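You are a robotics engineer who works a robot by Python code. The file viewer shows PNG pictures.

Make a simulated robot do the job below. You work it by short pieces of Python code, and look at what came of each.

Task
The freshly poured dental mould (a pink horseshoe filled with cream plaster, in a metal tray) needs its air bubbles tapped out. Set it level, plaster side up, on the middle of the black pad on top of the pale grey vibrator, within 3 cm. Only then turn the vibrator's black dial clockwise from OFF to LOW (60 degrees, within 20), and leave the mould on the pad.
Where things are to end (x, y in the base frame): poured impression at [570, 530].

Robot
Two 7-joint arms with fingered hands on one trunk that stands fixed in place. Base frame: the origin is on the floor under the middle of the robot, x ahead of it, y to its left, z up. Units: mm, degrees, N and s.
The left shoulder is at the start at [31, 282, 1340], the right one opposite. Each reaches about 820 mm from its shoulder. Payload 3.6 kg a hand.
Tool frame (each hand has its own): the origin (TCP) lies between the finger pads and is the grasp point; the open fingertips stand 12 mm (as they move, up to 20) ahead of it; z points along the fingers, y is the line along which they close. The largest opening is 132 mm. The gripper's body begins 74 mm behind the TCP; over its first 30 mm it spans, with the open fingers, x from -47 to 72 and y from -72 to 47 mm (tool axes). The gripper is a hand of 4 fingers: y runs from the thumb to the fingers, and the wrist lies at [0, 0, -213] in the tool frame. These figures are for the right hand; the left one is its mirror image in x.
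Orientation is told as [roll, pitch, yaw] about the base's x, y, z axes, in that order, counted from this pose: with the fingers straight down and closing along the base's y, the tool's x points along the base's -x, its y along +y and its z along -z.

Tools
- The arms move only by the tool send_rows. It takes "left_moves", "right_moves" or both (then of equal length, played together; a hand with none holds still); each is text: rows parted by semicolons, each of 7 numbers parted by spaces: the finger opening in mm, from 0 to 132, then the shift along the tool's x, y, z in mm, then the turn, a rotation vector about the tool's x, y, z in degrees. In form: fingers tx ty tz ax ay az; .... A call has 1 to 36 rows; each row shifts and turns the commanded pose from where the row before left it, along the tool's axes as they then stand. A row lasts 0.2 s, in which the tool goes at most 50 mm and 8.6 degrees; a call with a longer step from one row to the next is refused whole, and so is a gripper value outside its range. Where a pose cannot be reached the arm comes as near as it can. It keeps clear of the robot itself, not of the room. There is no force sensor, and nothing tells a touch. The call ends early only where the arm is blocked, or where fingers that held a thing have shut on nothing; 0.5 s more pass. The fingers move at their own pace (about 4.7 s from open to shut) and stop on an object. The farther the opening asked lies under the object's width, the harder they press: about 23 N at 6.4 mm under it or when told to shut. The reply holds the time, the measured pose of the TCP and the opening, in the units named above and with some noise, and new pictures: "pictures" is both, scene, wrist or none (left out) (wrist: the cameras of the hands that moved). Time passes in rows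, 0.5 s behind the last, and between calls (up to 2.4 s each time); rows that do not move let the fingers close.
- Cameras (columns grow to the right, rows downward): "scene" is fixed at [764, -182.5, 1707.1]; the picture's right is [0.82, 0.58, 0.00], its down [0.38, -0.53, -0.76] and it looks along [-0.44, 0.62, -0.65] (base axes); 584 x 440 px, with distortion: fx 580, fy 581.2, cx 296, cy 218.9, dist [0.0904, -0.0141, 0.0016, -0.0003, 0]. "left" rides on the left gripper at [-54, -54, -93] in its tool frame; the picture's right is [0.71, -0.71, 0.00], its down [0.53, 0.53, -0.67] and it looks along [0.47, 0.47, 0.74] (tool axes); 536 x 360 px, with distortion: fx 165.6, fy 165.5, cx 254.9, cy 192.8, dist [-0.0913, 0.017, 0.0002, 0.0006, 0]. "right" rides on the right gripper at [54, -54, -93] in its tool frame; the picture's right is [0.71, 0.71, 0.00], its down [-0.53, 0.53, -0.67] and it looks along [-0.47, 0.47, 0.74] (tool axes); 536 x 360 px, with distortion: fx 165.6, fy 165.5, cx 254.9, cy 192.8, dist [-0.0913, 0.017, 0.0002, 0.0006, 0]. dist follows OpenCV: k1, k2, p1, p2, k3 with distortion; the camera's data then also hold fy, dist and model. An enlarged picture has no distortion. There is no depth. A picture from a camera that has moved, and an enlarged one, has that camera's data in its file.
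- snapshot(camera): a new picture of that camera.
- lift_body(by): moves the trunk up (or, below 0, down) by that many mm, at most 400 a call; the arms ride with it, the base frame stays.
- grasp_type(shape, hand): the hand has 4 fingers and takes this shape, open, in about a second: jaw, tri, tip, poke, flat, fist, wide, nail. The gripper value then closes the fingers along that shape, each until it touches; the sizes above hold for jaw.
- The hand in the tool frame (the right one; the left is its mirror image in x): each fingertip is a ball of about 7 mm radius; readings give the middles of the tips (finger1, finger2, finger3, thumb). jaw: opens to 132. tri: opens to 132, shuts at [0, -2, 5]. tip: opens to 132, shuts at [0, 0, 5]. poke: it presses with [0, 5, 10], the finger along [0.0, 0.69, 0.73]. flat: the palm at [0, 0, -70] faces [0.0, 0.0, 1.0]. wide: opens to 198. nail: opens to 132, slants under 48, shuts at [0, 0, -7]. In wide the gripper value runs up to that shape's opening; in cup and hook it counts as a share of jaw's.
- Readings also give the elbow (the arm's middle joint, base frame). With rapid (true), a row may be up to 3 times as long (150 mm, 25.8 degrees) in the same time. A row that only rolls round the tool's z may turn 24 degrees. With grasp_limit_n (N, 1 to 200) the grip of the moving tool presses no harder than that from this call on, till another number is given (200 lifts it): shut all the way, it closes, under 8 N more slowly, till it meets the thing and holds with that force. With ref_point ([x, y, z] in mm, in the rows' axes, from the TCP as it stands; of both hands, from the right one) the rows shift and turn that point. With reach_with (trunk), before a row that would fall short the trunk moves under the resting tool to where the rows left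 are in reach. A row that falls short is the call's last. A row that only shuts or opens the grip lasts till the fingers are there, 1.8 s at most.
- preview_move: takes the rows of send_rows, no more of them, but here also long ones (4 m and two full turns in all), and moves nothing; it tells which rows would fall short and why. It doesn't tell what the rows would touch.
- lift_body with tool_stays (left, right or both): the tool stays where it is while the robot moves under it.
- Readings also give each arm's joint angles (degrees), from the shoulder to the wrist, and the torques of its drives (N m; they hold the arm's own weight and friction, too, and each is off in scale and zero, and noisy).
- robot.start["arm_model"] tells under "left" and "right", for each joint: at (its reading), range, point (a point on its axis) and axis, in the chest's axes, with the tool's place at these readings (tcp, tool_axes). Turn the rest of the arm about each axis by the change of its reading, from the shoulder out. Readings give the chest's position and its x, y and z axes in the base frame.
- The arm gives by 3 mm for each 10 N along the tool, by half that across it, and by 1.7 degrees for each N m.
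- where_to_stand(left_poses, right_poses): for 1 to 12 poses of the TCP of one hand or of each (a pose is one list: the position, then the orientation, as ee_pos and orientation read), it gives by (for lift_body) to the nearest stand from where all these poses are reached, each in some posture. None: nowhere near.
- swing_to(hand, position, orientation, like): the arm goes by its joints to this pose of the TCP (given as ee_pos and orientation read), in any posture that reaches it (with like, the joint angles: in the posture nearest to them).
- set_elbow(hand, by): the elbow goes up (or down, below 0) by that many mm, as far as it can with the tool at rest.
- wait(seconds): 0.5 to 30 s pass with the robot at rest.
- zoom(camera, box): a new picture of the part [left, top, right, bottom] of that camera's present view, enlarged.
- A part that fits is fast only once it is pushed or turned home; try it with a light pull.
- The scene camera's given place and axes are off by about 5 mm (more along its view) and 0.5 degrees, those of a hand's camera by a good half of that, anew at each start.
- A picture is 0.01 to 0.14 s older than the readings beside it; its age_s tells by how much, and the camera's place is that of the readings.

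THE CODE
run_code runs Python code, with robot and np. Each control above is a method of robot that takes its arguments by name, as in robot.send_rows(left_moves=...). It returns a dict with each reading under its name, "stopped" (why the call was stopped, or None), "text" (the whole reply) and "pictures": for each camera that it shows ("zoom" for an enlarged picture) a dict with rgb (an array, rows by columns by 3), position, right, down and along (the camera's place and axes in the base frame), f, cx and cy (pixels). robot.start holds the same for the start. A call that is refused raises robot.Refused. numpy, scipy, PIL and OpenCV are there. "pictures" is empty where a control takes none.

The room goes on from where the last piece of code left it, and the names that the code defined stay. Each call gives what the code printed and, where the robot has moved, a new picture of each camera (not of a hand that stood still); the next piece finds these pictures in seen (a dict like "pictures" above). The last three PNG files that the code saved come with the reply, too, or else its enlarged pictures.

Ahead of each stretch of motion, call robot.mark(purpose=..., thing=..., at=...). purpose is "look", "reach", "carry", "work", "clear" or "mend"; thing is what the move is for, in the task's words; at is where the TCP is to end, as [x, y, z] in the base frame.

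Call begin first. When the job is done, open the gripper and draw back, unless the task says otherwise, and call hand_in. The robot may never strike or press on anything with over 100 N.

Request:
begin()

```text
The code runs in /workdir/runs/start0.
clock: 0.0
left_ee_pos: [330.8, 421.6, 1224.1]
left_orientation: [0.0, 0.0, 0.0]
left_grip_width: 131.7
left_shape: jaw
left_fingertips: [[-72.4, -0.3, 5.1], [0.5, 72.6, 4.3], [73.1, 0.3, 5.0], [-0.2, -73.4, 4.5]]
left_joint angles: [33.6, 94.4, -16.6, 121.7, -76.2, 99.6, -49.2]
left_joint torques: [6.37, 10.89, 3.26, 0.32, 0.08, -0.22, -0.12]
left_elbow: [96.8, 584.6, 1384.1]
right_ee_pos: [418.2, 2.2, 1290.3]
right_orientation: [0.0, 0.1, -0.1]
right_grip_width: 131.7
right_shape: jaw
right_fingertips: [[71.9, 0.6, 4.8], [0.1, 72.0, 4.9], [-71.8, 0.2, 5.0], [-0.4, -73.0, 4.3]]
right_joint angles: [104.2, 26.3, -67.2, 82.3, -74.9, 99.2, 169.7]
right_joint torques: [13.58, 5.06, 5.57, -1.39, 0.03, 0.0, -0.02]
right_elbow: [341.5, -273.6, 1453.0]
trunk travel left (down, up): [-613.0, 63.0]
chest position: [1.0, -0.8, 1335.8]
chest axes: [[1.0, 0.0001, -0.0018], [-0.0001, 1.0, -0.0001], [0.0018, 0.0001, 1.0]]
at 0 s; pictures: scene, right, left
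```

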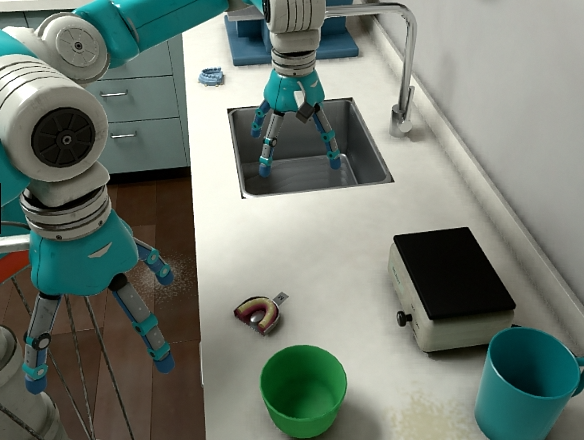

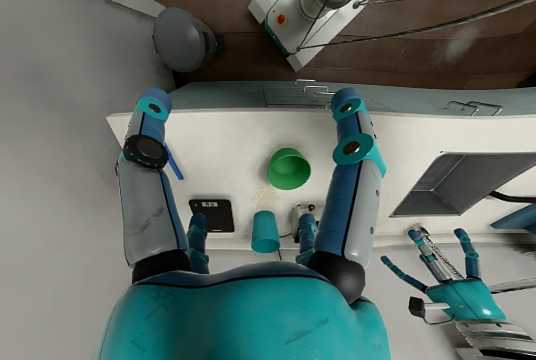

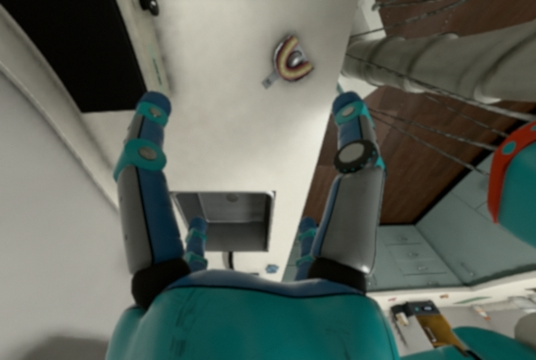

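```python
import pprint
from PIL import Image
st=robot.start
print(st.keys())
pprint.pprint(st['arm_model'])
for k,p in st['pictures'].items():
    print(k,{a:b for a,b in p.items() if a!='rgb'})
z1=robot.zoom(camera='scene',box=[215,275,305,345])
z2=robot.zoom(camera='scene',box=[370,215,540,365])
z3=robot.zoom(camera='left',box=[245,20,335,100])
print(z1['text'])
print({a:b for a,b in z1['pictures']['zoom'].items() if a!='rgb'})
```

```text
dict_keys(['stopped', 'text', 'clock', 'left_ee_pos', 'left_orientation', 'left_grip_width', 'left_shape', 'left_fingertips', 'left_joint angles', 'left_joint torques', 'left_elbow', 'right_ee_pos', 'right_orientation', 'right_grip_width', 'right_shape', 'right_fingertips', 'right_joint angles', 'right_joint torques', 'right_elbow', 'trunk travel left (down, up)', 'chest position', 'chest axes', 'pictures', 'arm_model'])
{'left': {'at': [33.61, 94.4, -16.62, 121.66, -76.24, 99.61, -49.21],
          'axis': [[0.0002, -0.9553, -0.2956],
                   [0.8324, -0.1636, 0.5295],
                   [-0.1224, -0.9861, -0.1123],
                   [0.2798, 0.0742, -0.9572],
                   [-0.7463, 0.644, -0.1682],
                   [0.6532, 0.7572, 0.0012],
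                   [-0.0018, 0.0, 1.0]],
          'point': [[19.0, 214.5, 1.5],
                    [30.1, 281.5, 4.7],
                    [41.6, 373.8, 15.2],
                    [96.1, 584.9, 47.5],
                    [182.5, 547.7, 69.9],
                    [328.6, 421.6, 102.9],
                    [328.7, 421.6, 47.9]],
          'range': [[-66.0, 170.0],
                    [-23.0, 147.0],
                    [-147.0, 147.0],
                    [2.0, 144.0],
                    [-164.0, 164.0],
                    [-115.0, 115.0],
                    [-172.0, 172.0]],
          'slides': [False, False, False, False, False, False, False],
          'tcp': [329.0, 421.6, -110.0],
          'tool_axes': [[-1.0, -0.0002, -0.0018],
                        [-0.0002, 1.0, 0.0],
                        [0.0018, 0.0, -1.0]]},
 'right': {'at': [104.16, 26.33, -67.22, 82.25, -74.87, 99.2, 169.72],
           'axis': [[-0.0002, -0.9554, 0.2955],
                    [0.2454, -0.2865, -0.9261],
                    [0.9571, -0.0803, 0.2784],
                    [-0.2859, -0.1055, 0.9524],
                    [0.1757, 0.9713, 0.1603],
                    [-0.984, 0.1783, -0.0016],
                    [0.0017, 0.0001, -1.0]],
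           'point': [[19.0, -214.7, 1.5],
                     [38.5, -275.3, 25.4],
                     [128.0, -282.8, 51.5],
                     [338.4, -271.5, 115.9],
                     [382.1, -188.2, 138.2],
                     [416.5, 2.1, 169.6],
                     [416.6, 2.1, 114.6]],
           'range': [[-66.0, 170.0],
                     [-23.0, 147.0],
                     [-147.0, 147.0],
                     [2.0, 144.0],
                     [-164.0, 164.0],
                     [-115.0, 115.0],
                     [-172.0, 172.0]],
           'slides': [False, False, False, False, False, False, False],
           'tcp': [416.9, 2.1, -43.3],
           'tool_axes': [[-1.0, -0.0002, -0.0017],
                         [-0.0002, 1.0, 0.0001],
                         [0.0017, 0.0001, -1.0]]}}
scene {'position': array([ 764. , -182.5, 1707.1]), 'right': array([0.8159, 0.5783, 0.    ]), 'down': array([ 0.3753, -0.5295, -0.7607]), 'along': array([-0.4399,  0.6207, -0.6491]), 'f': 580.0, 'cx': 296.0, 'cy': 218.9, 'fy': 581.2, 'dist': array([ 0.0904, -0.0141,  0.0016, -0.0003,  0.    ]), 'model': 'radial', 'age_s': 0.029}
right {'position': array([ 365.8,  -51.2, 1383.3]), 'right': array([-0.7078,  0.7064,  0.0008]), 'down': array([0.5262, 0.5265, 0.6678]), 'along': array([ 0.4712,  0.4732, -0.7444]), 'f': 165.6, 'cx': 254.9, 'cy': 192.8, 'fy': 165.5, 'dist': array([-0.0913,  0.017 ,  0.0002,  0.0006,  0.    ]), 'model': 'radial', 'age_s': 0.019}
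left {'position': array([ 386.7,  368.2, 1315.5]), 'right': array([-7.065e-01, -7.077e-01,  6.000e-04]), 'down': array([-0.5264,  0.526 ,  0.6679]), 'along': array([-0.4731,  0.4716, -0.7442]), 'f': 165.6, 'cx': 254.9, 'cy': 192.8, 'fy': 165.5, 'dist': array([-0.0913,  0.017 ,  0.0002,  0.0006,  0.    ]), 'model': 'radial', 'age_s': 0.031}
6.38 times; it has an f, cx and cy of its own
{'position': array([ 764. , -182.5, 1707.1]), 'right': array([0.8159, 0.5783, 0.    ]), 'down': array([ 0.3753, -0.5295, -0.7607]), 'along': array([-0.4399,  0.6207, -0.6491]), 'f': 3698.5, 'cx': 520.7, 'cy': -355.6, 'age_s': 0.029}
at 0 s; pictures: 002_zoom.png, 003_zoom.png, 004_zoom.png
```

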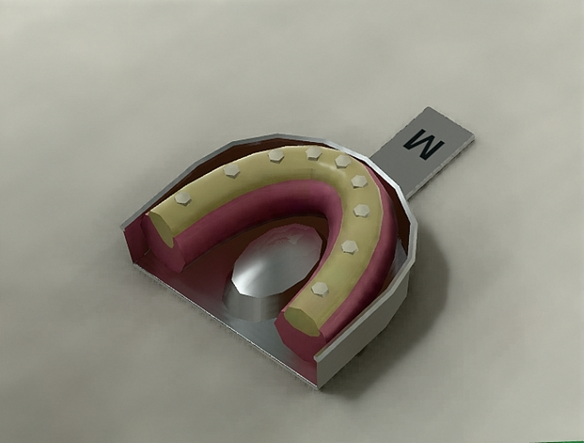

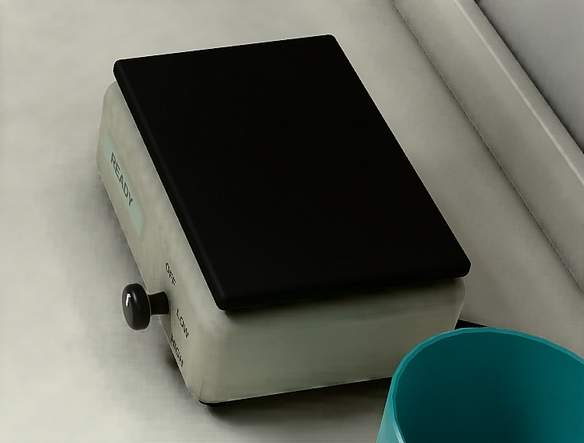

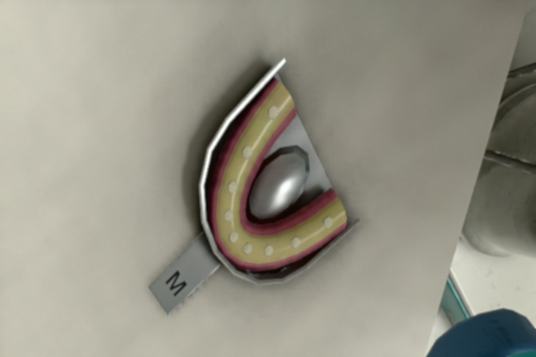

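```python
import cv2
from scipy.spatial.transform import Rotation as Rot
def ray(p,u,v):
    if 'dist' in p:
        K=np.array([[p['f'],0,p['cx']],[0,p.get('fy',p['f']),p['cy']],[0,0,1]])
        x,y=cv2.undistortPointsIter(np.array([[[u,v]]],float),K,np.array(p['dist']),None,None,(3,100,1e-9))[0,0]
    else:
        x,y=(u-p['cx'])/p['f'],(v-p['cy'])/p['f']
    d=x*np.array(p['right'])+y*np.array(p['down'])+np.array(p['along'])
    return np.array(p['position'],float),d/np.linalg.norm(d)
def tri(*rs):
    A=np.zeros((3,3));b=np.zeros(3)
    for o,d in rs:
        M=np.eye(3)-np.outer(d,d);A+=M;b+=M@o
    X=np.linalg.solve(A,b)
    return X.round(1),[round(float(np.linalg.norm(np.cross(X-o,d))),1) for o,d in rs]
def onz(p,u,v,z):
    o,d=ray(p,u,v);return (o+d*(z-o[2])/d[2]).round(1)
def proj(p,X):
    d=np.array(X,float)-p['position'];c=np.array([d@p['right'],d@p['down'],d@p['along']])
    if 'dist' in p:
        K=np.array([[p['f'],0,p['cx']],[0,p.get('fy',p['f']),p['cy']],[0,0,1]])
        return cv2.projectPoints(c[None],np.zeros(3),np.zeros(3),K,np.array(p['dist']))[0][0,0]
    return np.array([p['cx']+p['f']*c[0]/c[2],p['cy']+p['f']*c[1]/c[2]])
Z1,Z2,Z3=[z['pictures']['zoom'] for z in (z1,z2,z3)]
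pairs={'b1':((183,199),(329,222)),'b2':((232,171),(296,243)),'b3':((276,155),(270,251)),'b4':((313,154),(248,247)),'b5':((343,161),(234,236)),'b6':((359,181),(229,216)),'b7':((361,210),(234,187)),'b8':((349,247),(248,152)),'b9':((320,289),(273,112)),
'h1':((427,107),(168,314)),'h2':((475,135),(149,287)),'wl':((122,229),(358,221)),'wr':((316,358),(284,60))}
for k,(a,b) in pairs.items():
    print(k,tri(ray(Z1,*a),ray(Z3,*b)))
z4=robot.zoom(camera='left',box=[0,0,190,130])
z5=robot.zoom(camera='right',box=[270,185,345,260])
z6=robot.zoom(camera='scene',box=[380,290,450,345])
```

```text
b1 (array([300.2, 312.3, 934.2]), [0.1, 0.1])
b2 (array([304.5, 328.3, 933.6]), [0.2, 0.2])
b3 (array([311.2, 339.5, 934.4]), [0.2, 0.2])
b4 (array([319.8, 346. , 934.2]), [0.8, 0.8])
b5 (array([328.4, 348.4, 934.8]), [0.7, 0.7])
b6 (array([336.3, 345.3, 934.5]), [0.7, 0.7])
b7 (array([343.2, 337. , 935. ]), [0.6, 0.6])
b8 (array([348.3, 324.8, 934.9]), [0.6, 0.6])
b9 (array([351. , 308.8, 934.9]), [0.7, 0.7])
h1 (array([323.2, 394.9, 911.9]), [1.3, 1.3])
h2 (array([340.3, 394. , 911.8]), [0.8, 0.8])
wl (array([287.9, 300.3, 924.8]), [0.3, 0.3])
wr (array([360.3, 294.5, 927.2]), [0.7, 0.7])
at 0 s; pictures: 005_zoom.png, 006_zoom.png, 007_zoom.png
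```

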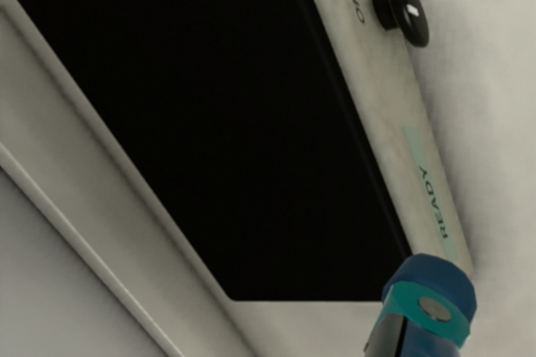

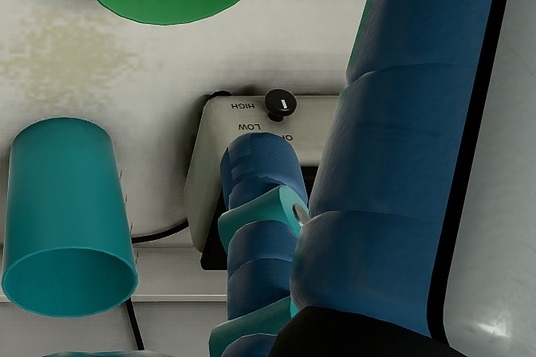

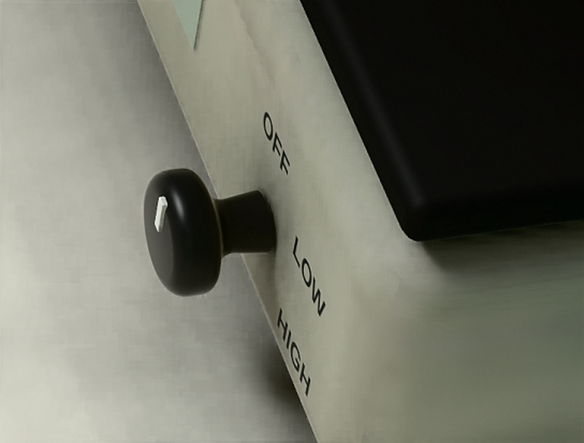

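```python
Z4,Z5,Z6=[z['pictures']['zoom'] for z in (z4,z5,z6)]
print('mark',tri(ray(Z6,161,213),ray(Z5,284,104),ray(Z4,413,10)))
print('mark s-l',tri(ray(Z6,161,213),ray(Z4,413,10)))
print('mark s-r',tri(ray(Z6,161,213),ray(Z5,284,104)))
print('mark l-r',tri(ray(Z4,413,10),ray(Z5,284,104)))
print('LOW',tri(ray(Z6,309,278),ray(Z5,250,127)))
print('HIGH',tri(ray(Z6,294,352),ray(Z5,243,105)))
print('O',tri(ray(Z6,268,126),ray(Z5,288,138),ray(Z4,359,16)))
print('READY',tri(ray(Z2,122,180),ray(Z4,433,203)))
print('pad far corner',tri(ray(Z2,333,35),ray(Z4,231,300)))
for zz in (985,990,995,1000,1005,1010):
    P=np.array([onz(Z2,*q,zz) for q in [(114,60),(333,34),(472,264),(220,300)]])
    print(zz,P.tolist(),P.mean(0))
z7=robot.zoom(camera='left',box=[120,0,180,40])
z8=robot.zoom(camera='right',box=[290,193,330,223])
z9=robot.zoom(camera='scene',box=[180,190,584,440])
```

```text
mark (array([538.4, 429.6, 957.1]), [0.8, 4.3, 4.2])
mark s-l (array([539.9, 428.3, 961.6]), [1.4, 1.4])
mark s-r (array([536.4, 434.6, 950.8]), [0.9, 0.9])
mark l-r (array([539. , 429.9, 955.7]), [4.2, 4.2])
LOW (array([570.3, 433. , 955.8]), [0.6, 0.6])
HIGH (array([570.3, 433.3, 930.8]), [1.3, 1.3])
O (array([551.1, 449.3, 974.1]), [1.0, 4.0, 4.5])
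READY (array([495.1, 506. , 965.2]), [2.0, 2.0])
pad far corner (array([ 559.7,  642.4, 1015.2]), [1.5, 1.5])
985 [[448.8, 574.7, 985.0], [550.4, 676.9, 985.0], [688.6, 539.7, 985.0], [586.7, 436.2, 985.0]] [568.625 556.875 985.   ]
990 [[450.9, 569.5, 990.0], [551.9, 670.9, 990.0], [689.1, 534.7, 990.0], [588.0, 431.9, 990.0]] [569.975 551.75  990.   ]
995 [[453.1, 564.2, 995.0], [553.4, 665.0, 995.0], [689.7, 529.7, 995.0], [589.2, 427.6, 995.0]] [571.35  546.625 995.   ]
1000 [[455.3, 559.0, 1000.0], [554.8, 659.0, 1000.0], [690.2, 524.7, 1000.0], [590.4, 423.4, 1000.0]] [ 572.675  541.525 1000.   ]
1005 [[457.5, 553.7, 1005.0], [556.3, 653.1, 1005.0], [690.7, 519.7, 1005.0], [591.6, 419.1, 1005.0]] [ 574.025  536.4   1005.   ]
1010 [[459.7, 548.5, 1010.0], [557.8, 647.1, 1010.0], [691.2, 514.7, 1010.0], [592.9, 414.8, 1010.0]] [ 575.4    531.275 1010.   ]
at 0 s; pictures: 008_zoom.png, 009_zoom.png, 010_zoom.png
```

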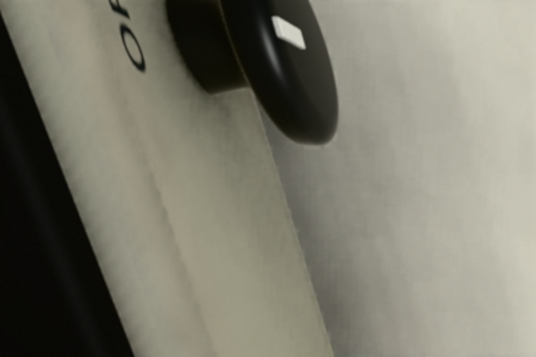

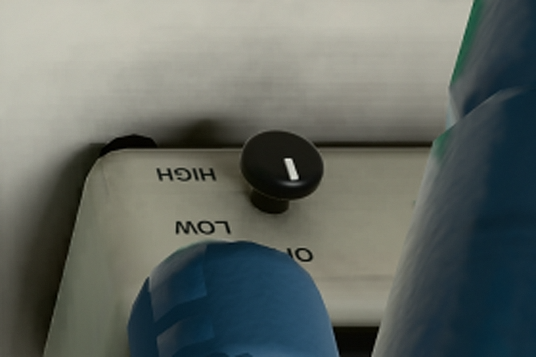

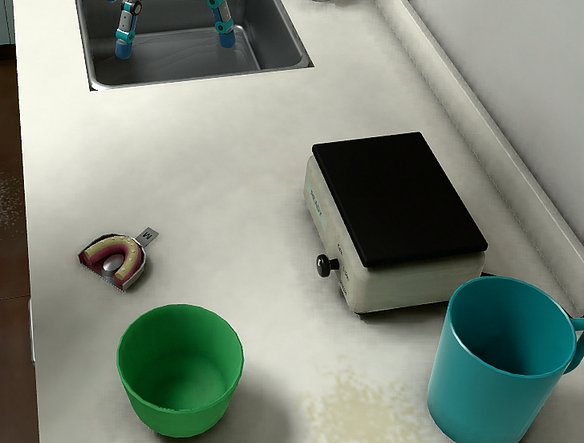

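```python
Z7,Z8,Z9=[z['pictures']['zoom'] for z in (z7,z8,z9)]
R0=np.diag([-1.,1,-1])
def Rof(o): return Rot.from_euler('xyz',o,degrees=True).as_matrix()@R0
def Oof(R): return Rot.from_matrix(R@R0.T).as_euler('xyz',degrees=True)
def tips(r,h): return np.array(r[h+'_ee_pos'])+np.array(r[h+'_fingertips'])@Rof(r[h+'_orientation']).T
def overlay(p,pts,name,rad=None,s=2):
    im=cv2.resize(np.ascontiguousarray(p['rgb']),None,fx=s,fy=s,interpolation=cv2.INTER_CUBIC)
    for X in pts:
        u=proj(p,X);dd=(np.array(X)-p['position'])@p['along']
        c=tuple(int(round((a+0.5)*s-0.5)) for a in u)
        cv2.circle(im,c,2,(255,0,0),-1)
        if rad: cv2.circle(im,c,int(rad*p['f']/dd*s),(255,255,0),1)
    Image.fromarray(im).save(name)
za=robot.zoom(camera='scene',box=[230,80,360,185])['pictures']['zoom']
zb=robot.zoom(camera='scene',box=[0,240,210,400])['pictures']['zoom']
overlay(za,tips(st,'left'),'a.png',7);overlay(zb,tips(st,'right'),'b.png',7)
overlay(st['pictures']['left'],tips(st,'left'),'c.png',7)
for yaw in (0,-45,-90,45,90):
    print(yaw,robot.where_to_stand(left_poses=[[326,326,920,0,0,yaw],[570,530,1020,0,0,yaw],[570,530,1070,0,0,yaw]])['text'])
```

```text
0 by: None
-45 by: None
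-90 by: None
45 by: None
90 by: None
at 0 s; pictures: scene, a.png, b.png, c.png
```

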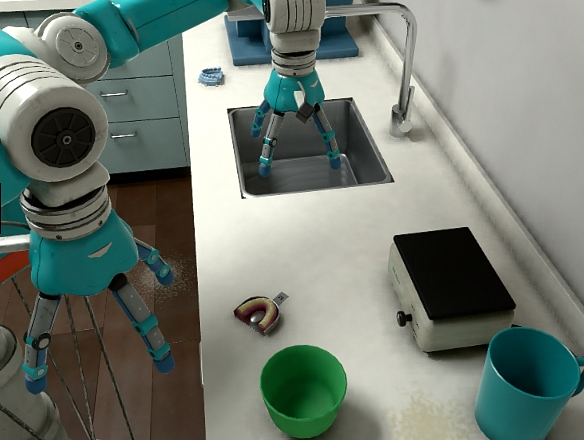

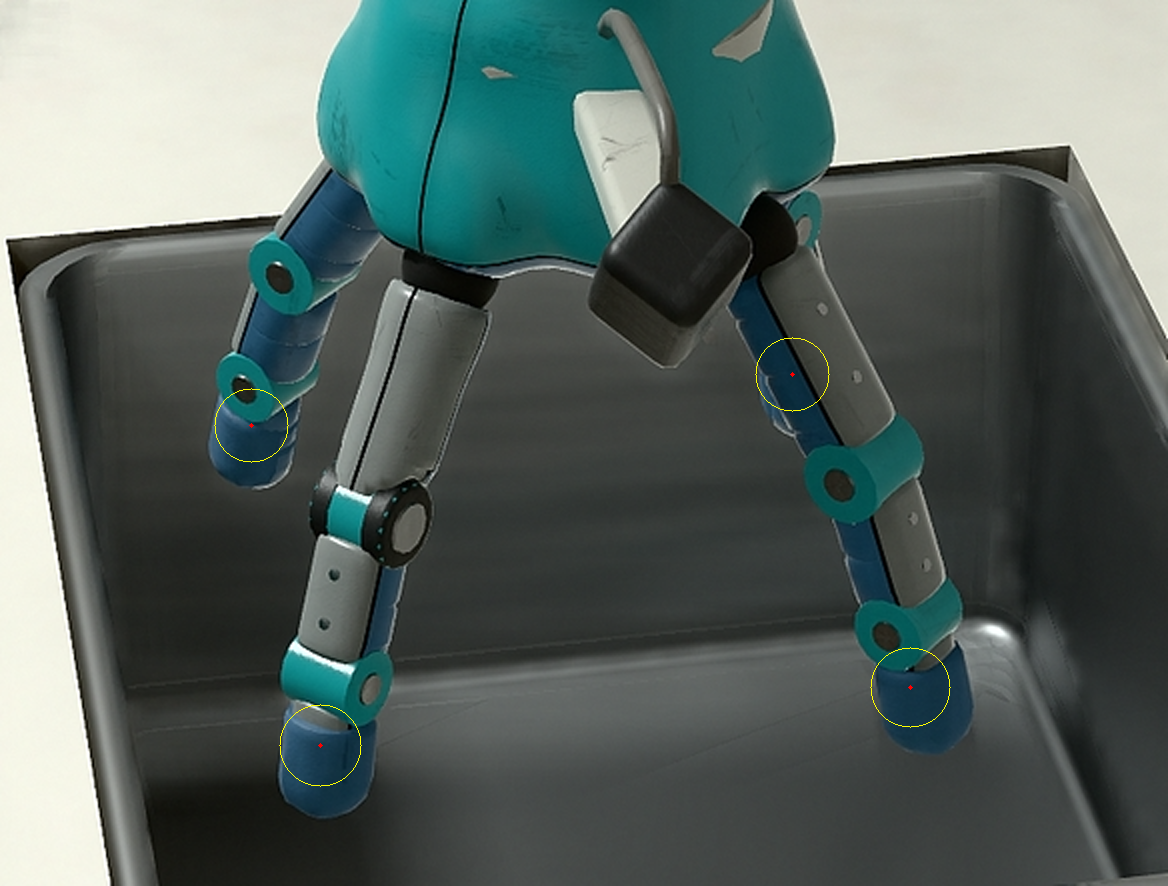

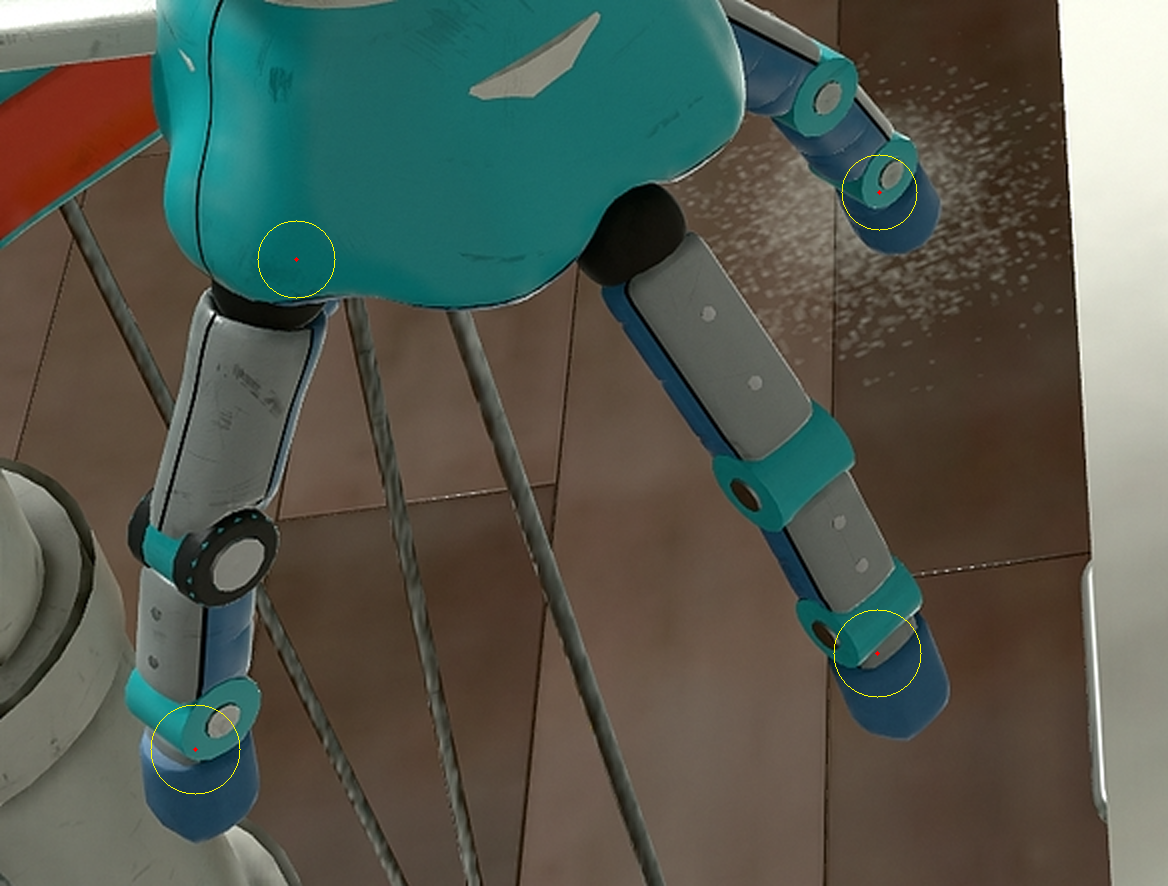

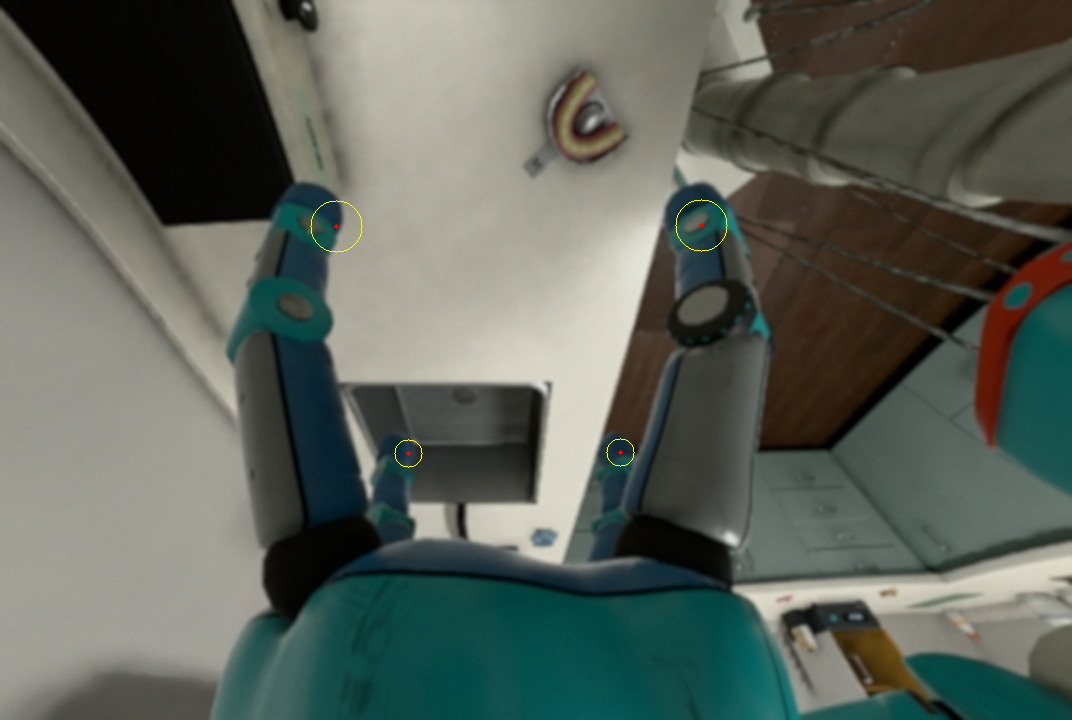

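```python
am=st['arm_model']['left']
AX=np.array(am['axis']);PT=np.array(am['point']);Q0=np.array(am['at']);RG=np.array(am['range'])
CH=np.array(st['chest position']);CR=np.array(st['chest axes']).T
def fk(q,ch=None,cr=None):
    ch=CH if ch is None else ch;cr=CR if cr is None else cr
    R=np.eye(3);t=np.zeros(3);pts=[]
    for i in range(7):
        pts.append(R@PT[i]+t)
        Ri=Rot.from_rotvec(AX[i]/np.linalg.norm(AX[i])*np.radians(q[i]-Q0[i])).as_matrix()
        t=R@(PT[i]-Ri@PT[i])+t;R=R@Ri
    return ch+cr@(R@np.array(am['tcp'])+t),cr@R@np.array(am['tool_axes']).T,ch+np.array(pts)@cr.T
print(fk(Q0))
for e in (2,10,20,30,40):
    q=Q0.copy();q[3]=e;P=fk(q)[2];print(e,np.linalg.norm(P[5]-P[1]))
def Rtilt(yaw,tilt,az):
    # fingers lean toward azimuth az
    a=np.radians(az);ax=np.array([np.sin(a),-np.cos(a),0])
    return Rot.from_rotvec(ax*np.radians(tilt)).as_matrix()@Rof([0,0,yaw])
print(Rtilt(0,10,25)[:,2])
for tilt in (0,3,6,9,12,15):
  for yaw in (0,-60):
    o=Oof(Rtilt(yaw,tilt,25)).round(1).tolist()
    print(tilt,yaw,robot.where_to_stand(left_poses=[[570,530,1024]+o])['text'],robot.where_to_stand(left_poses=[[570,530,1024]+o,[570,530,1070]+o,[326,326,923]+o])['text'])
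print(robot.where_to_stand(left_poses=[[326,326,923,0,0,0]])['text'])
for d in (0,5,10,15,20,30): print(d,robot.where_to_stand(left_poses=[[570-d*.91,530-d*.42,1024,0,0,0]])['text'])
```

```text
(array([ 329.75984,  420.8219 , 1225.16564]), array([[-1.00000322e+00, -3.00000000e-04,  0.00000000e+00],
       [-3.00180000e-04,  9.99999980e-01, -9.98200000e-05],
       [ 2.00000000e-08, -9.96400000e-05, -1.00000324e+00]]), array([[  19.98125,  213.70205, 1337.24435],
       [  31.08031,  280.70348, 1340.41767],
       [  42.58998,  373.00568, 1350.88774],
       [  97.12701,  584.11436, 1383.06853],
       [ 183.57105,  546.92524, 1405.31673],
       [ 329.74306,  420.84315, 1438.06636],
       [ 329.74406,  420.83766, 1383.06618]]))
2 600.9941374507521
10 602.871815643239
20 601.095407400193
30 594.751638076539
40 583.8890229827261
[ 0.1573787   0.07338689 -0.98480775]
0 0 by: None by: None
0 -60 by: None by: None
3 0 by: None by: None
3 -60 by: None by: None
6 0 by: -100.0 by: -100.0
6 -60 by: -100.0 by: -100.0
9 0 by: -100.0 by: -100.0
9 -60 by: -100.0 by: -100.0
12 0 by: -100.0 by: -100.0
12 -60 by: -100.0 by: -100.0
15 0 by: -100.0 by: -100.0
15 -60 by: -100.0 by: -100.0
by: 0.0
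0 by: None
5 by: None
10 by: None
15 by: None
20 by: -100.0
30 by: -100.0
at 0 s; pictures: scene
```

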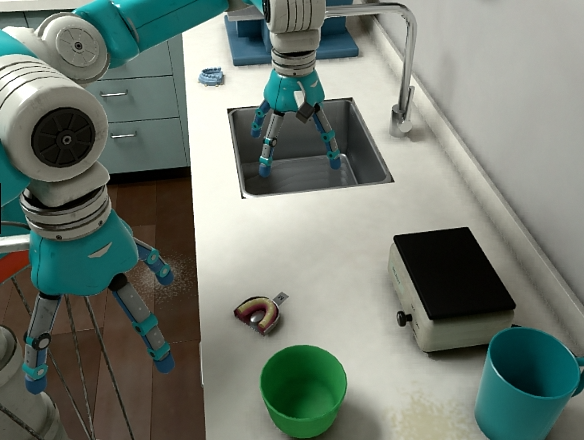

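```python
def row(g,p0,R0_,p1,R1):
    t=R0_.T@(np.array(p1,float)-p0);a=Rot.from_matrix(R0_.T@R1).as_rotvec(degrees=True)
    return f"{g:.1f} "+" ".join(f"{v:.3f}" for v in (*t,*a))
def rows(p,R,seq):
    out=[];p=np.array(p,float)
    for g,p1,R1 in seq:
        out.append(row(g,p,R,p1,R1));p=np.array(p1,float);R=R1
    return "; ".join(out)
P=np.array(st['left_ee_pos']);R=Rof(st['left_orientation'])
for tilt in (0,5,8):
    Rg=Rtilt(85,tilt,85);Rp=Rtilt(45,tilt,45)
    s=rows(P,R,[(95,[326,326,1000],Rg),(95,[326,326,924],Rg),(95,[326,326,1060],Rg),(95,[570,530,1060],Rp),(95,[570,530,1024],Rp),(95,[570,530,1080],Rp),(95,[480,380,1080],Rtilt(45,40,45)),(50,[500,392,965],Rtilt(45,75,45)),(50,[538,430,950],Rtilt(45,75,45))])
    print(tilt,robot.preview_move(left_moves=s)['text'])
print('rim scene',[onz(Z1,*q,926)[:2].tolist() for q in [(122,229),(158,193),(193,165),(235,143),(277,135),(325,140),(368,158),(399,187),(416,224),(413,262),(384,294),(316,358)]])
print('rim left',[onz(Z3,*q,926)[:2].tolist() for q in [(358,221),(318,256),(288,278),(256,283),(232,270),(213,250),(203,220),(201,187),(207,153),(228,118),(284,60)]])
print('back base',tri(ray(Z1,318,390),ray(Z3,280,74)), onz(Z1,318,390,909),onz(Z1,133,263,909))
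S0=st['pictures']['scene']
for zz in (990,1010,1030):
    print(zz,'green',[onz(S0,*q,zz).tolist() for q in [(261,382),(347,380),(304,345),(304,418)]],'mug',[onz(S0,*q,zz).tolist() for q in [(488,352),(580,374)]])
SR=st['pictures']['right']
print('green rim',tri(ray(S0,304,381),ray(SR,289,171)),'mug rim',tri(ray(S0,534,362),ray(Z5,69,279)))
print('counter edge',onz(S0,190,150,910),onz(S0,203,400,910))
```

```text
0 every row is in reach
left fingertips at the last pose, as now bent (base frame): [[554.0, 447.0, 1020.0], [489.0, 485.0, 949.0], [527.0, 420.0, 878.0], [592.0, 382.0, 949.0]]
5 every row is in reach
left fingertips at the last pose, as now bent (base frame): [[554.0, 447.0, 1020.0], [489.0, 485.0, 949.0], [527.0, 420.0, 878.0], [592.0, 382.0, 949.0]]
8 every row is in reach
left fingertips at the last pose, as now bent (base frame): [[554.0, 447.0, 1020.0], [489.0, 485.0, 949.0], [527.0, 420.0, 879.0], [592.0, 382.0, 949.0]]
rim scene [[288.3, 299.4], [288.1, 315.2], [289.5, 328.7], [293.9, 341.9], [301.7, 351.1], [313.9, 357.4], [327.8, 359.1], [341.3, 355.5], [353.1, 347.5], [360.4, 336.2], [360.7, 322.8], [359.0, 295.0]]
rim left [[288.5, 300.6], [290.6, 322.7], [293.7, 339.0], [303.9, 352.3], [317.3, 357.8], [330.8, 359.4], [343.7, 355.3], [354.0, 347.9], [361.4, 338.0], [363.7, 323.5], [360.8, 294.6]]
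back base (array([357.8, 295.9, 910.8]), [0.5, 0.5]) [357.3 297.1 909. ] [288.4 302.2 909. ]
990 green [[443.8, 183.1, 990.0], [542.1, 256.8, 990.0], [457.4, 271.0, 990.0], [525.4, 172.9, 990.0]] mug [[686.3, 420.5, 990.0], [803.8, 460.6, 990.0]]
1010 green [[452.8, 172.9, 1010.0], [548.2, 244.5, 1010.0], [466.0, 258.4, 1010.0], [532.0, 163.0, 1010.0]] mug [[688.4, 403.7, 1010.0], [802.7, 442.7, 1010.0]]
1030 green [[461.7, 162.7, 1030.0], [554.4, 232.3, 1030.0], [474.5, 245.7, 1030.0], [538.7, 153.1, 1030.0]] mug [[690.6, 386.8, 1030.0], [801.6, 424.7, 1030.0]]
green rim (array([490. , 221.3, 978.4]), [4.4, 4.4]) mug rim (array([ 747.8,  394.5, 1042.1]), [2.1, 2.1])
counter edge [-137.9  641.4  910. ] [354.6 147.9 910. ]
at 0 s; pictures: scene
```

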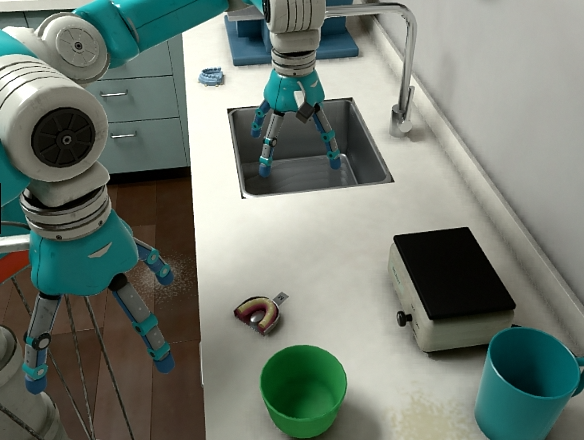

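```python
from scipy.spatial.transform import Slerp
from scipy.interpolate import BSpline
def ortho(R): return Rot.from_matrix(R).as_matrix()
def ease(n,ramp=0.3):
    t=(np.arange(n*20)+.5)/(n*20);v=np.minimum(1,np.minimum(t,1-t)/ramp);v=np.sin(v*np.pi/2)
    s=np.cumsum(v);return s[19::20]/s[-1]
def curve(ctrl):
    ctrl=np.array(ctrl,float);n=len(ctrl);k=min(2,n-1)
    kn=np.r_[[0]*k,np.linspace(0,1,n-k+1),[1]*k]
    X=BSpline(kn,ctrl,k)(np.linspace(0,1,400))
    L=np.r_[0,np.cumsum(np.linalg.norm(np.diff(X,axis=0),axis=1))]
    return lambda s:np.array([np.interp(s*L[-1],L,X[:,i]) for i in range(3)])
cur={'p':np.array(st['left_ee_pos']),'R':Rof(st['left_orientation']),'g':132.}
def plan(ctrl,R1,g1,n,gend=1.0):
    c=curve([cur['p']]+list(ctrl));sl=Slerp([0,1],Rot.from_matrix([cur['R'],R1]))
    return [(cur['g']+(g1-cur['g'])*min(1,(i+1)/n/gend),c(s),sl(min(s,1)).as_matrix()) for i,s in enumerate(ease(n))]
def go(seq,**kw):
    r=robot.send_rows(left_moves=rows(cur['p'],cur['R'],seq),**kw)
    cur.update(g=seq[-1][0],p=np.array(seq[-1][1],float),R=seq[-1][2])
    print('stopped',r['stopped'],'| aim',cur['p'].round(1),Oof(cur['R']).round(1))
    for k in r:
        if k.startswith('left') or k in('chest position','clock'): print(' ',k,r[k])
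    return r
Rg=Rtilt(85.5,4,85.5)
hov=np.array([326,323,926.])-Rg[:,2]*62
robot.mark(purpose='reach',thing='dental mould',at=hov.round(1).tolist())
r1=go(plan([[327,325,1090],hov],Rg,96,14))
H1=robot.snapshot(camera='left')['pictures']['left']
u=proj(H1,[327,338,920]);print(u)
ZH1=robot.zoom(camera='left',box=[int(u[0]-75),int(u[1]-50),int(u[0]+75),int(u[1]+50)])['pictures']['zoom']
overlay(ZH1,[tri(ray(Z1,*a),ray(Z3,*b))[0] for a,b in pairs.values()],'a.png')
```

```text
stopped None | aim [325.7 318.7 987.8] [ 0.  -4.  85.5]
  clock 3.9
  left_ee_pos [324.9, 319.1, 988.8]
  left_orientation [0.0, -4.0, 85.6]
  left_grip_width 95.0
  left_shape jaw
  left_fingertips [[-54.8, 0.4, 5.5], [0.5, 53.9, 4.7], [54.8, -1.0, 5.3], [-0.2, -54.8, 5.0]]
  left_joint angles [26.2, 61.9, -43.2, 126.0, -120.6, 95.2, 54.3]
  left_joint torques [7.43, 8.77, 2.7, 3.12, 0.08, -0.1, -0.09]
  left_elbow [152.2, 538.1, 1204.6]
  left joints allow a turn about the tool's z of [240.0, -130.0]
  chest position [1.0, -0.8, 1335.8]
[245.79652589 135.12800961]
at 4 s; pictures: scene, left, a.png
```

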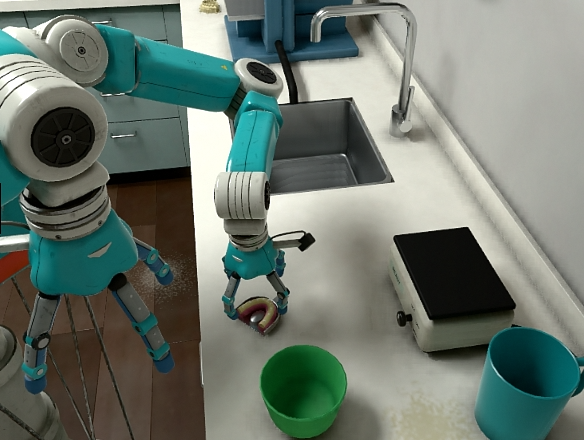

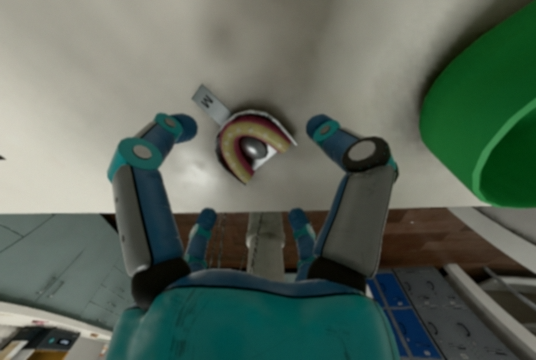

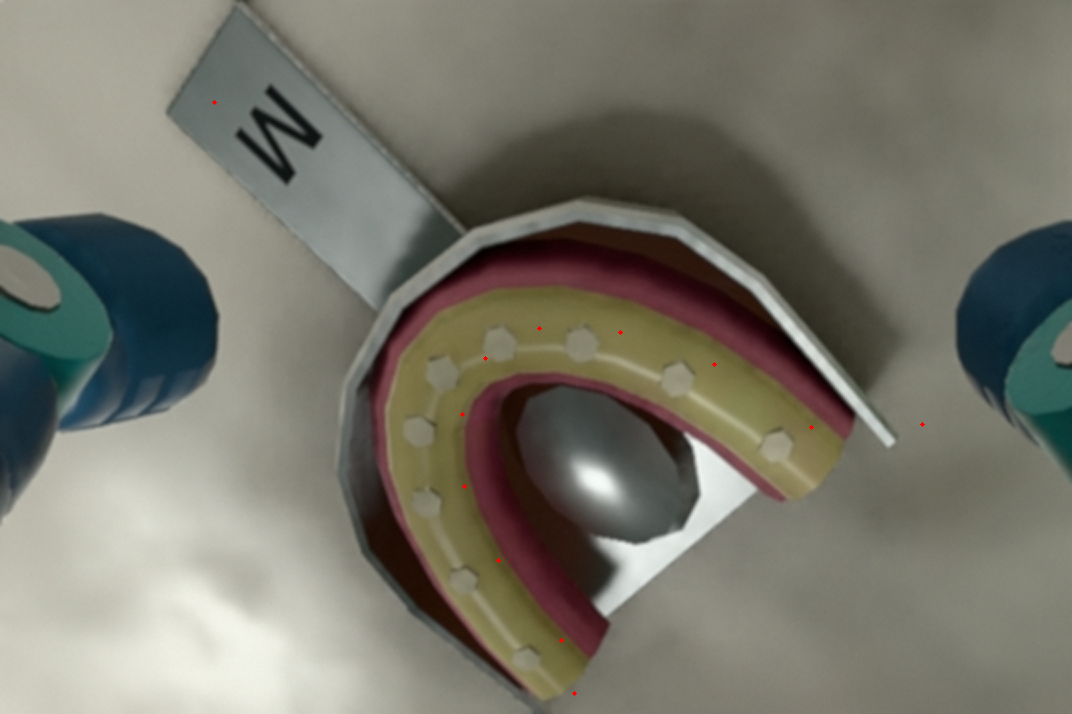

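```python
ZF=robot.zoom(camera='left',box=[140,90,380,250])['pictures']['zoom']
overlay(ZF,tips(r1,'left'),'a.png',7)
ZS=robot.zoom(camera='scene',box=[205,260,315,343])['pictures']['zoom']
overlay(ZS,tips(r1,'left'),'b.png',7)
print(Rof(r1['left_orientation']).T@(H1['position']-np.array(r1['left_ee_pos'])),Rof(st['left_orientation']).T@(st['pictures']['left']['position']-np.array(st['left_ee_pos'])))
print(H1['position'],ZH1['position'],ZF['position'],Z3['position'])
u=proj(SR,[327,338,920]);print(u)
ZR=robot.zoom(camera='right',box=[int(u[0]-36),int(u[1]-18),int(u[0]+36),int(u[1]+30)])['pictures']['zoom']
overlay(ZR,tips(r1,'left'),'c.png',7)
```

```text
[-54.96420279 -54.54545576 -91.78948561] [-55.9 -53.4 -91.4]
[ 383.   363.2 1084.2] [ 383.   363.2 1084.2] [ 383.   363.2 1084.2] [ 386.7  368.2 1315.5]
[349.54042442 153.71766394]
at 4 s; pictures: a.png, b.png, c.png
```

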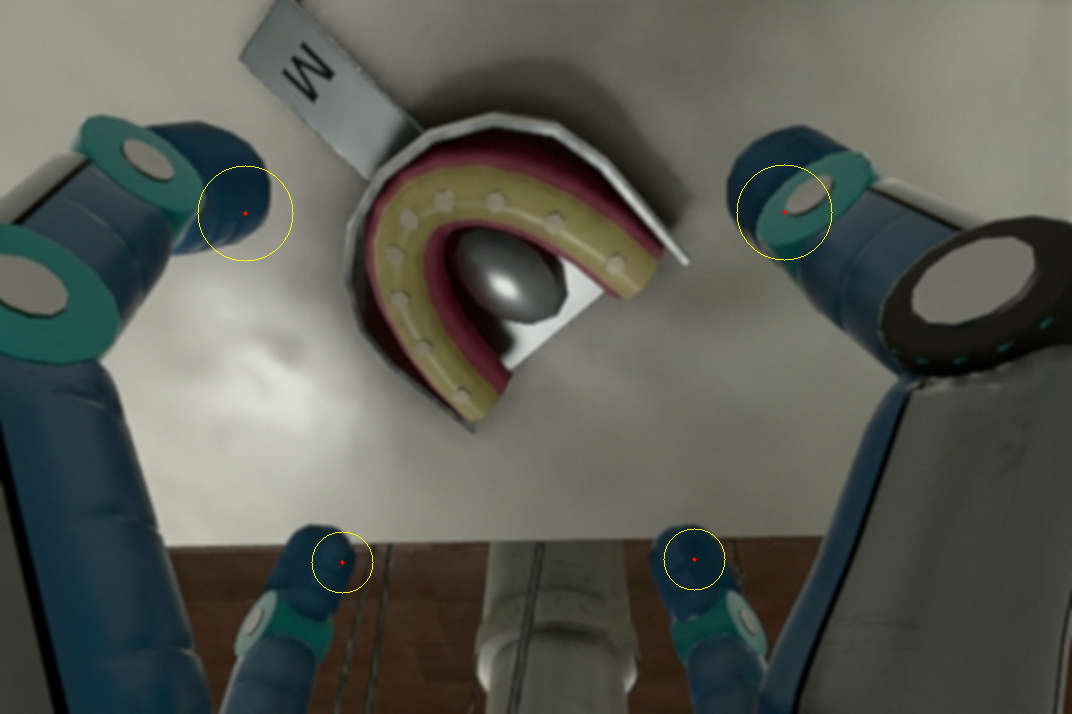

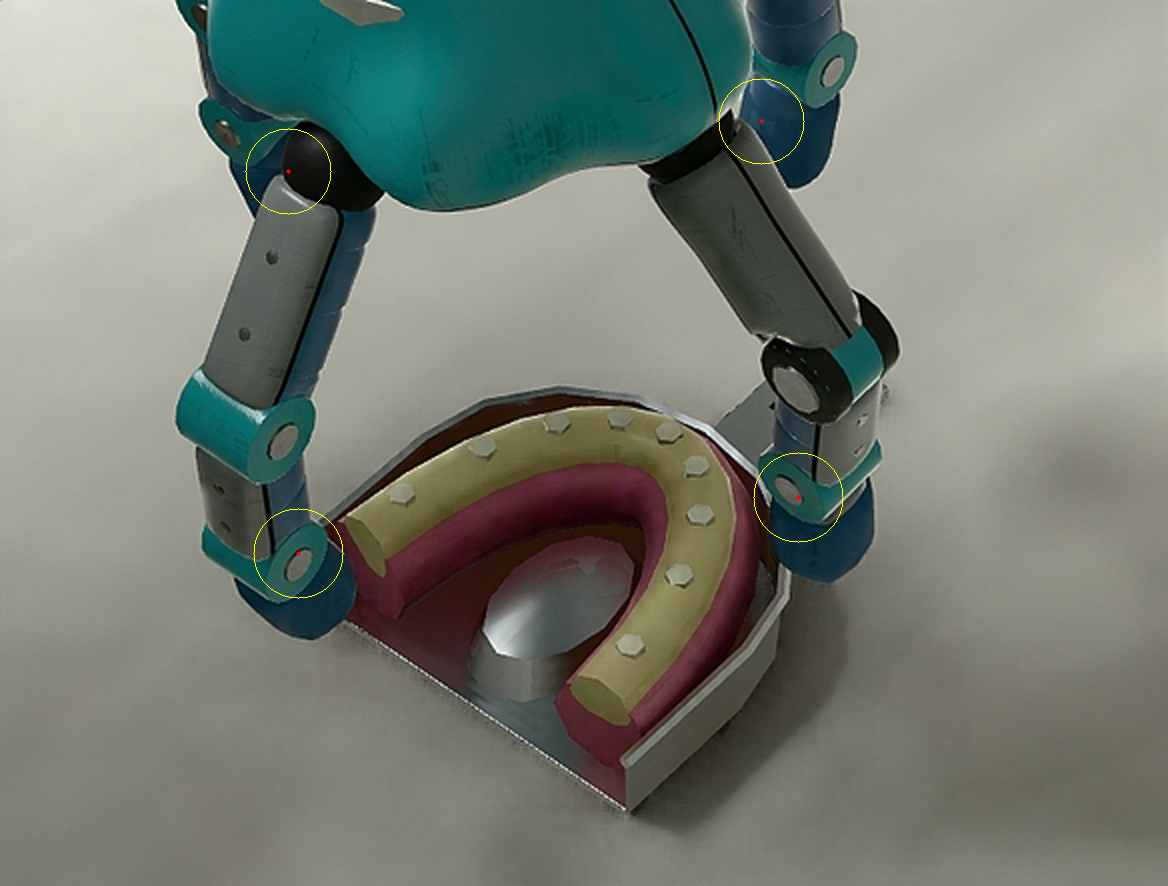

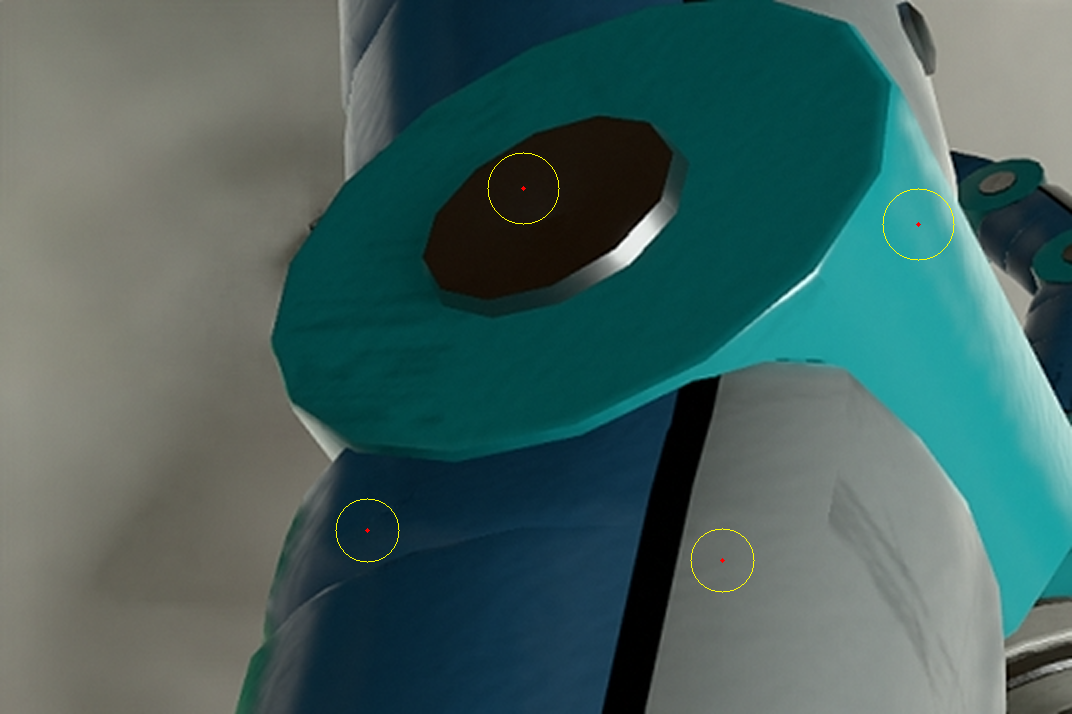

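```python
from scipy.optimize import least_squares
def h(u,v): return ((u+.5)/2-.5,(v+.5)/2-.5)
def corr(p,c):
    B=np.array([p['right'],p['down'],p['along']]).T
    B2=B@Rot.from_rotvec(c[3:],degrees=True).as_matrix()
    q=dict(p);q.update(position=p['position']+B@c[:3],right=B2[:,0],down=B2[:,1],along=B2[:,2]);return q
obs=[]
near={'b1':(526,658),'b2':(463,579),'b3':(427,502),'b4':(420,431),'b5':(442,374),'b6':(499,344),'b7':(581,344),'b8':(678,379),'b9':(776,445),'h1':(167,112),'h2':(238,3),'wr':(892,443)}
for k,(a,b) in pairs.items():
    obs+=[(k,'s',Z1,a,2),(k,'l',Z3,b,1.2)]
    if k in near: obs.append((k,'l',ZH1,h(*near[k]),2))
obs+=[('mark','s',Z6,(161,213),3),('mark','l',Z7,(288,32),3),('mark','r',Z8,(291,169),3),
('O','s',Z6,(268,126),3),('O','l',Z7,(133,48),3),('O','r',Z8,(305,255),3),
('LOW','s',Z6,(309,278),4),('LOW','r',Z8,(203,228),3),('HIGH','s',Z6,(294,352),4),('HIGH','r',Z8,(186,175),3),
('READY','s',Z2,(122,180),2),('READY','l',Z4,(433,203),2),('padfar','s',Z2,(333,35),3),('padfar','l',Z4,(231,300),2),
('base','s',Z1,(318,390),2),('base','l',Z3,(280,74),3)]
def tcp_of(p,R,hand='left'): return p['position']-R@np.array([-54 if hand=='left' else 54,-54,-93])
RL0=Rof(st['left_orientation']);RR0=Rof(st['right_orientation']);RL1=Rof(r1['left_orientation'])
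TL0=(tcp_of(Z3,RL0)+st['left_ee_pos'])/2;TR0=(tcp_of(SR,RR0,'right')+st['right_ee_pos'])/2;TL1=(tcp_of(H1,RL1)+r1['left_ee_pos'])/2
print(TL0,TR0,TL1)
fo=[('l',ZF,TL1,RL1,(-1,0),54.6,h(212,180),4),('l',ZF,TL1,RL1,(0,-1),54.6,h(786,183),4),('l',ZF,TL1,RL1,(0,1),54.6,h(318,561),2),('l',ZF,TL1,RL1,(1,0),54.6,h(689,561),2),
('s',ZS,TL1,RL1,(1,0),54.6,h(303,588),3),('s',ZS,TL1,RL1,(0,-1),54.6,h(822,532),3),('s',ZS,TL1,RL1,(-1,0),54.6,h(787,139),3),
('s',za,TL0,RL0,(0,-1),72.8,h(327,770),3),('s',za,TL0,RL0,(-1,0),72.8,h(927,708),3),('s',za,TL0,RL0,(1,0),72.8,h(251,447),3),
('s',zb,TR0,RR0,(0,-1),72.5,h(199,786),3),('s',zb,TR0,RR0,(-1,0),72.5,h(897,686),3),('s',zb,TR0,RR0,(0,1),72.5,h(895,208),3)]
def bundle():
    names=sorted({o[0] for o in obs})
    X0=[tri(*[ray(o[2],*o[3]) for o in obs if o[0]==n])[0] for n in names]
    ci={'s':0,'l':1,'r':2};sig=np.array([4,4,7,.5,.5,.5]+[2.5,2.5,3.5,.3,.3,.3]*2+[1.5,1.5])
    def f(x):
        C=x[:18].reshape(3,6);X=x[20:].reshape(-1,3);res=list(x[:20]/sig)
        for n,c,p,uv,s in obs: res+=list((proj(corr(p,C[ci[c]]),X[names.index(n)])-uv)/s)
        for c,p,T,R,d,rr,uv,s in fo: res+=list((proj(corr(p,C[ci[c]]),T+R@np.array([d[0]*(rr+x[18]),d[1]*(rr+x[18]),5+x[19]]))-uv)/s)
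        return np.array(res)
    sol=least_squares(f,np.r_[np.zeros(20),np.ravel(X0)])
    sd=np.sqrt(np.diag(np.linalg.inv(sol.jac.T@sol.jac)))
    print('rms',np.sqrt(np.mean(sol.fun**2)),'\n',sol.x[:18].reshape(3,6).round(2),sol.x[18:20])
    W={n:sol.x[20+3*i:23+3*i] for i,n in enumerate(names)}
    for i,n in enumerate(names): print(n,W[n].round(1),sd[20+3*i:23+3*i].round(1))
    return dict(zip('slr',sol.x[:18].reshape(3,6))),W
C,W=bundle()
zr=(W['wr'][2]+W['wl'][2])/2
print([onz(corr(ZH1,C['l']),*h(*q),zr)[:2].tolist() for q in [(897,440),(765,276),(680,217),(582,201),(472,232),(387,297),(343,385),(336,470),(361,556),(412,616),(530,708)]])
```

```text
[ 331.75  421.9  1223.3 ] [ 418.96588397    2.45297673 1290.25294696] [325.21205946 319.60068236 988.22984687]
rms 0.33533725875865983 
 [[-0.23 -0.96  2.4   0.14 -0.06  0.4 ]
 [ 1.62  0.68  3.58  0.    0.27  0.22]
 [ 0.25  1.5  -0.43 -0.23  0.05  0.09]] [1.54656385 0.1401359 ]
HIGH [568.9 425.8 943.3] [0.9 2.1 2.8]
LOW [568.8 426.2 966.3] [0.9 2.1 2.7]
O [547.4 447.7 977.9] [0.6 1.  1.8]
READY [490.7 505.6 965. ] [1.  1.8 2.8]
b1 [297.1 312.6 938.5] [0.6 0.5 1.6]
b2 [301.6 328.4 938.2] [0.7 0.5 1.7]
b3 [308.3 339.5 938.7] [0.6 0.5 1.7]
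b4 [316.6 346.  938.6] [0.6 0.5 1.7]
b5 [325.1 348.3 939. ] [0.6 0.5 1.7]
b6 [332.9 345.2 938.7] [0.6 0.5 1.7]
b7 [339.7 337.1 938.7] [0.5 0.4 1.7]
b8 [344.7 324.9 938.6] [0.5 0.4 1.7]
b9 [347.1 309.1 938.6] [0.5 0.5 1.6]
base [354.3 296.6 914.2] [0.8 0.8 2. ]
h1 [320.1 393.9 916.8] [0.7 0.6 2. ]
h2 [337.  392.9 916.5] [0.6 0.6 2. ]
mark [535.3 428.4 961.2] [0.6 0.9 1.8]
padfar [ 555.9  644.1 1011.5] [1.5 3.1 3.2]
wl [284.9 300.6 929.4] [0.7 0.6 1.8]
wr [356.3 294.8 930.9] [0.5 0.5 1.6]
[[356.7, 293.9], [359.8, 323.5], [357.6, 336.6], [350.9, 347.0], [338.8, 355.3], [324.9, 359.1], [310.9, 357.2], [299.4, 351.2], [289.8, 340.8], [286.2, 328.7], [284.7, 303.4]]
at 4 s; pictures: none, as the robot has not moved
```

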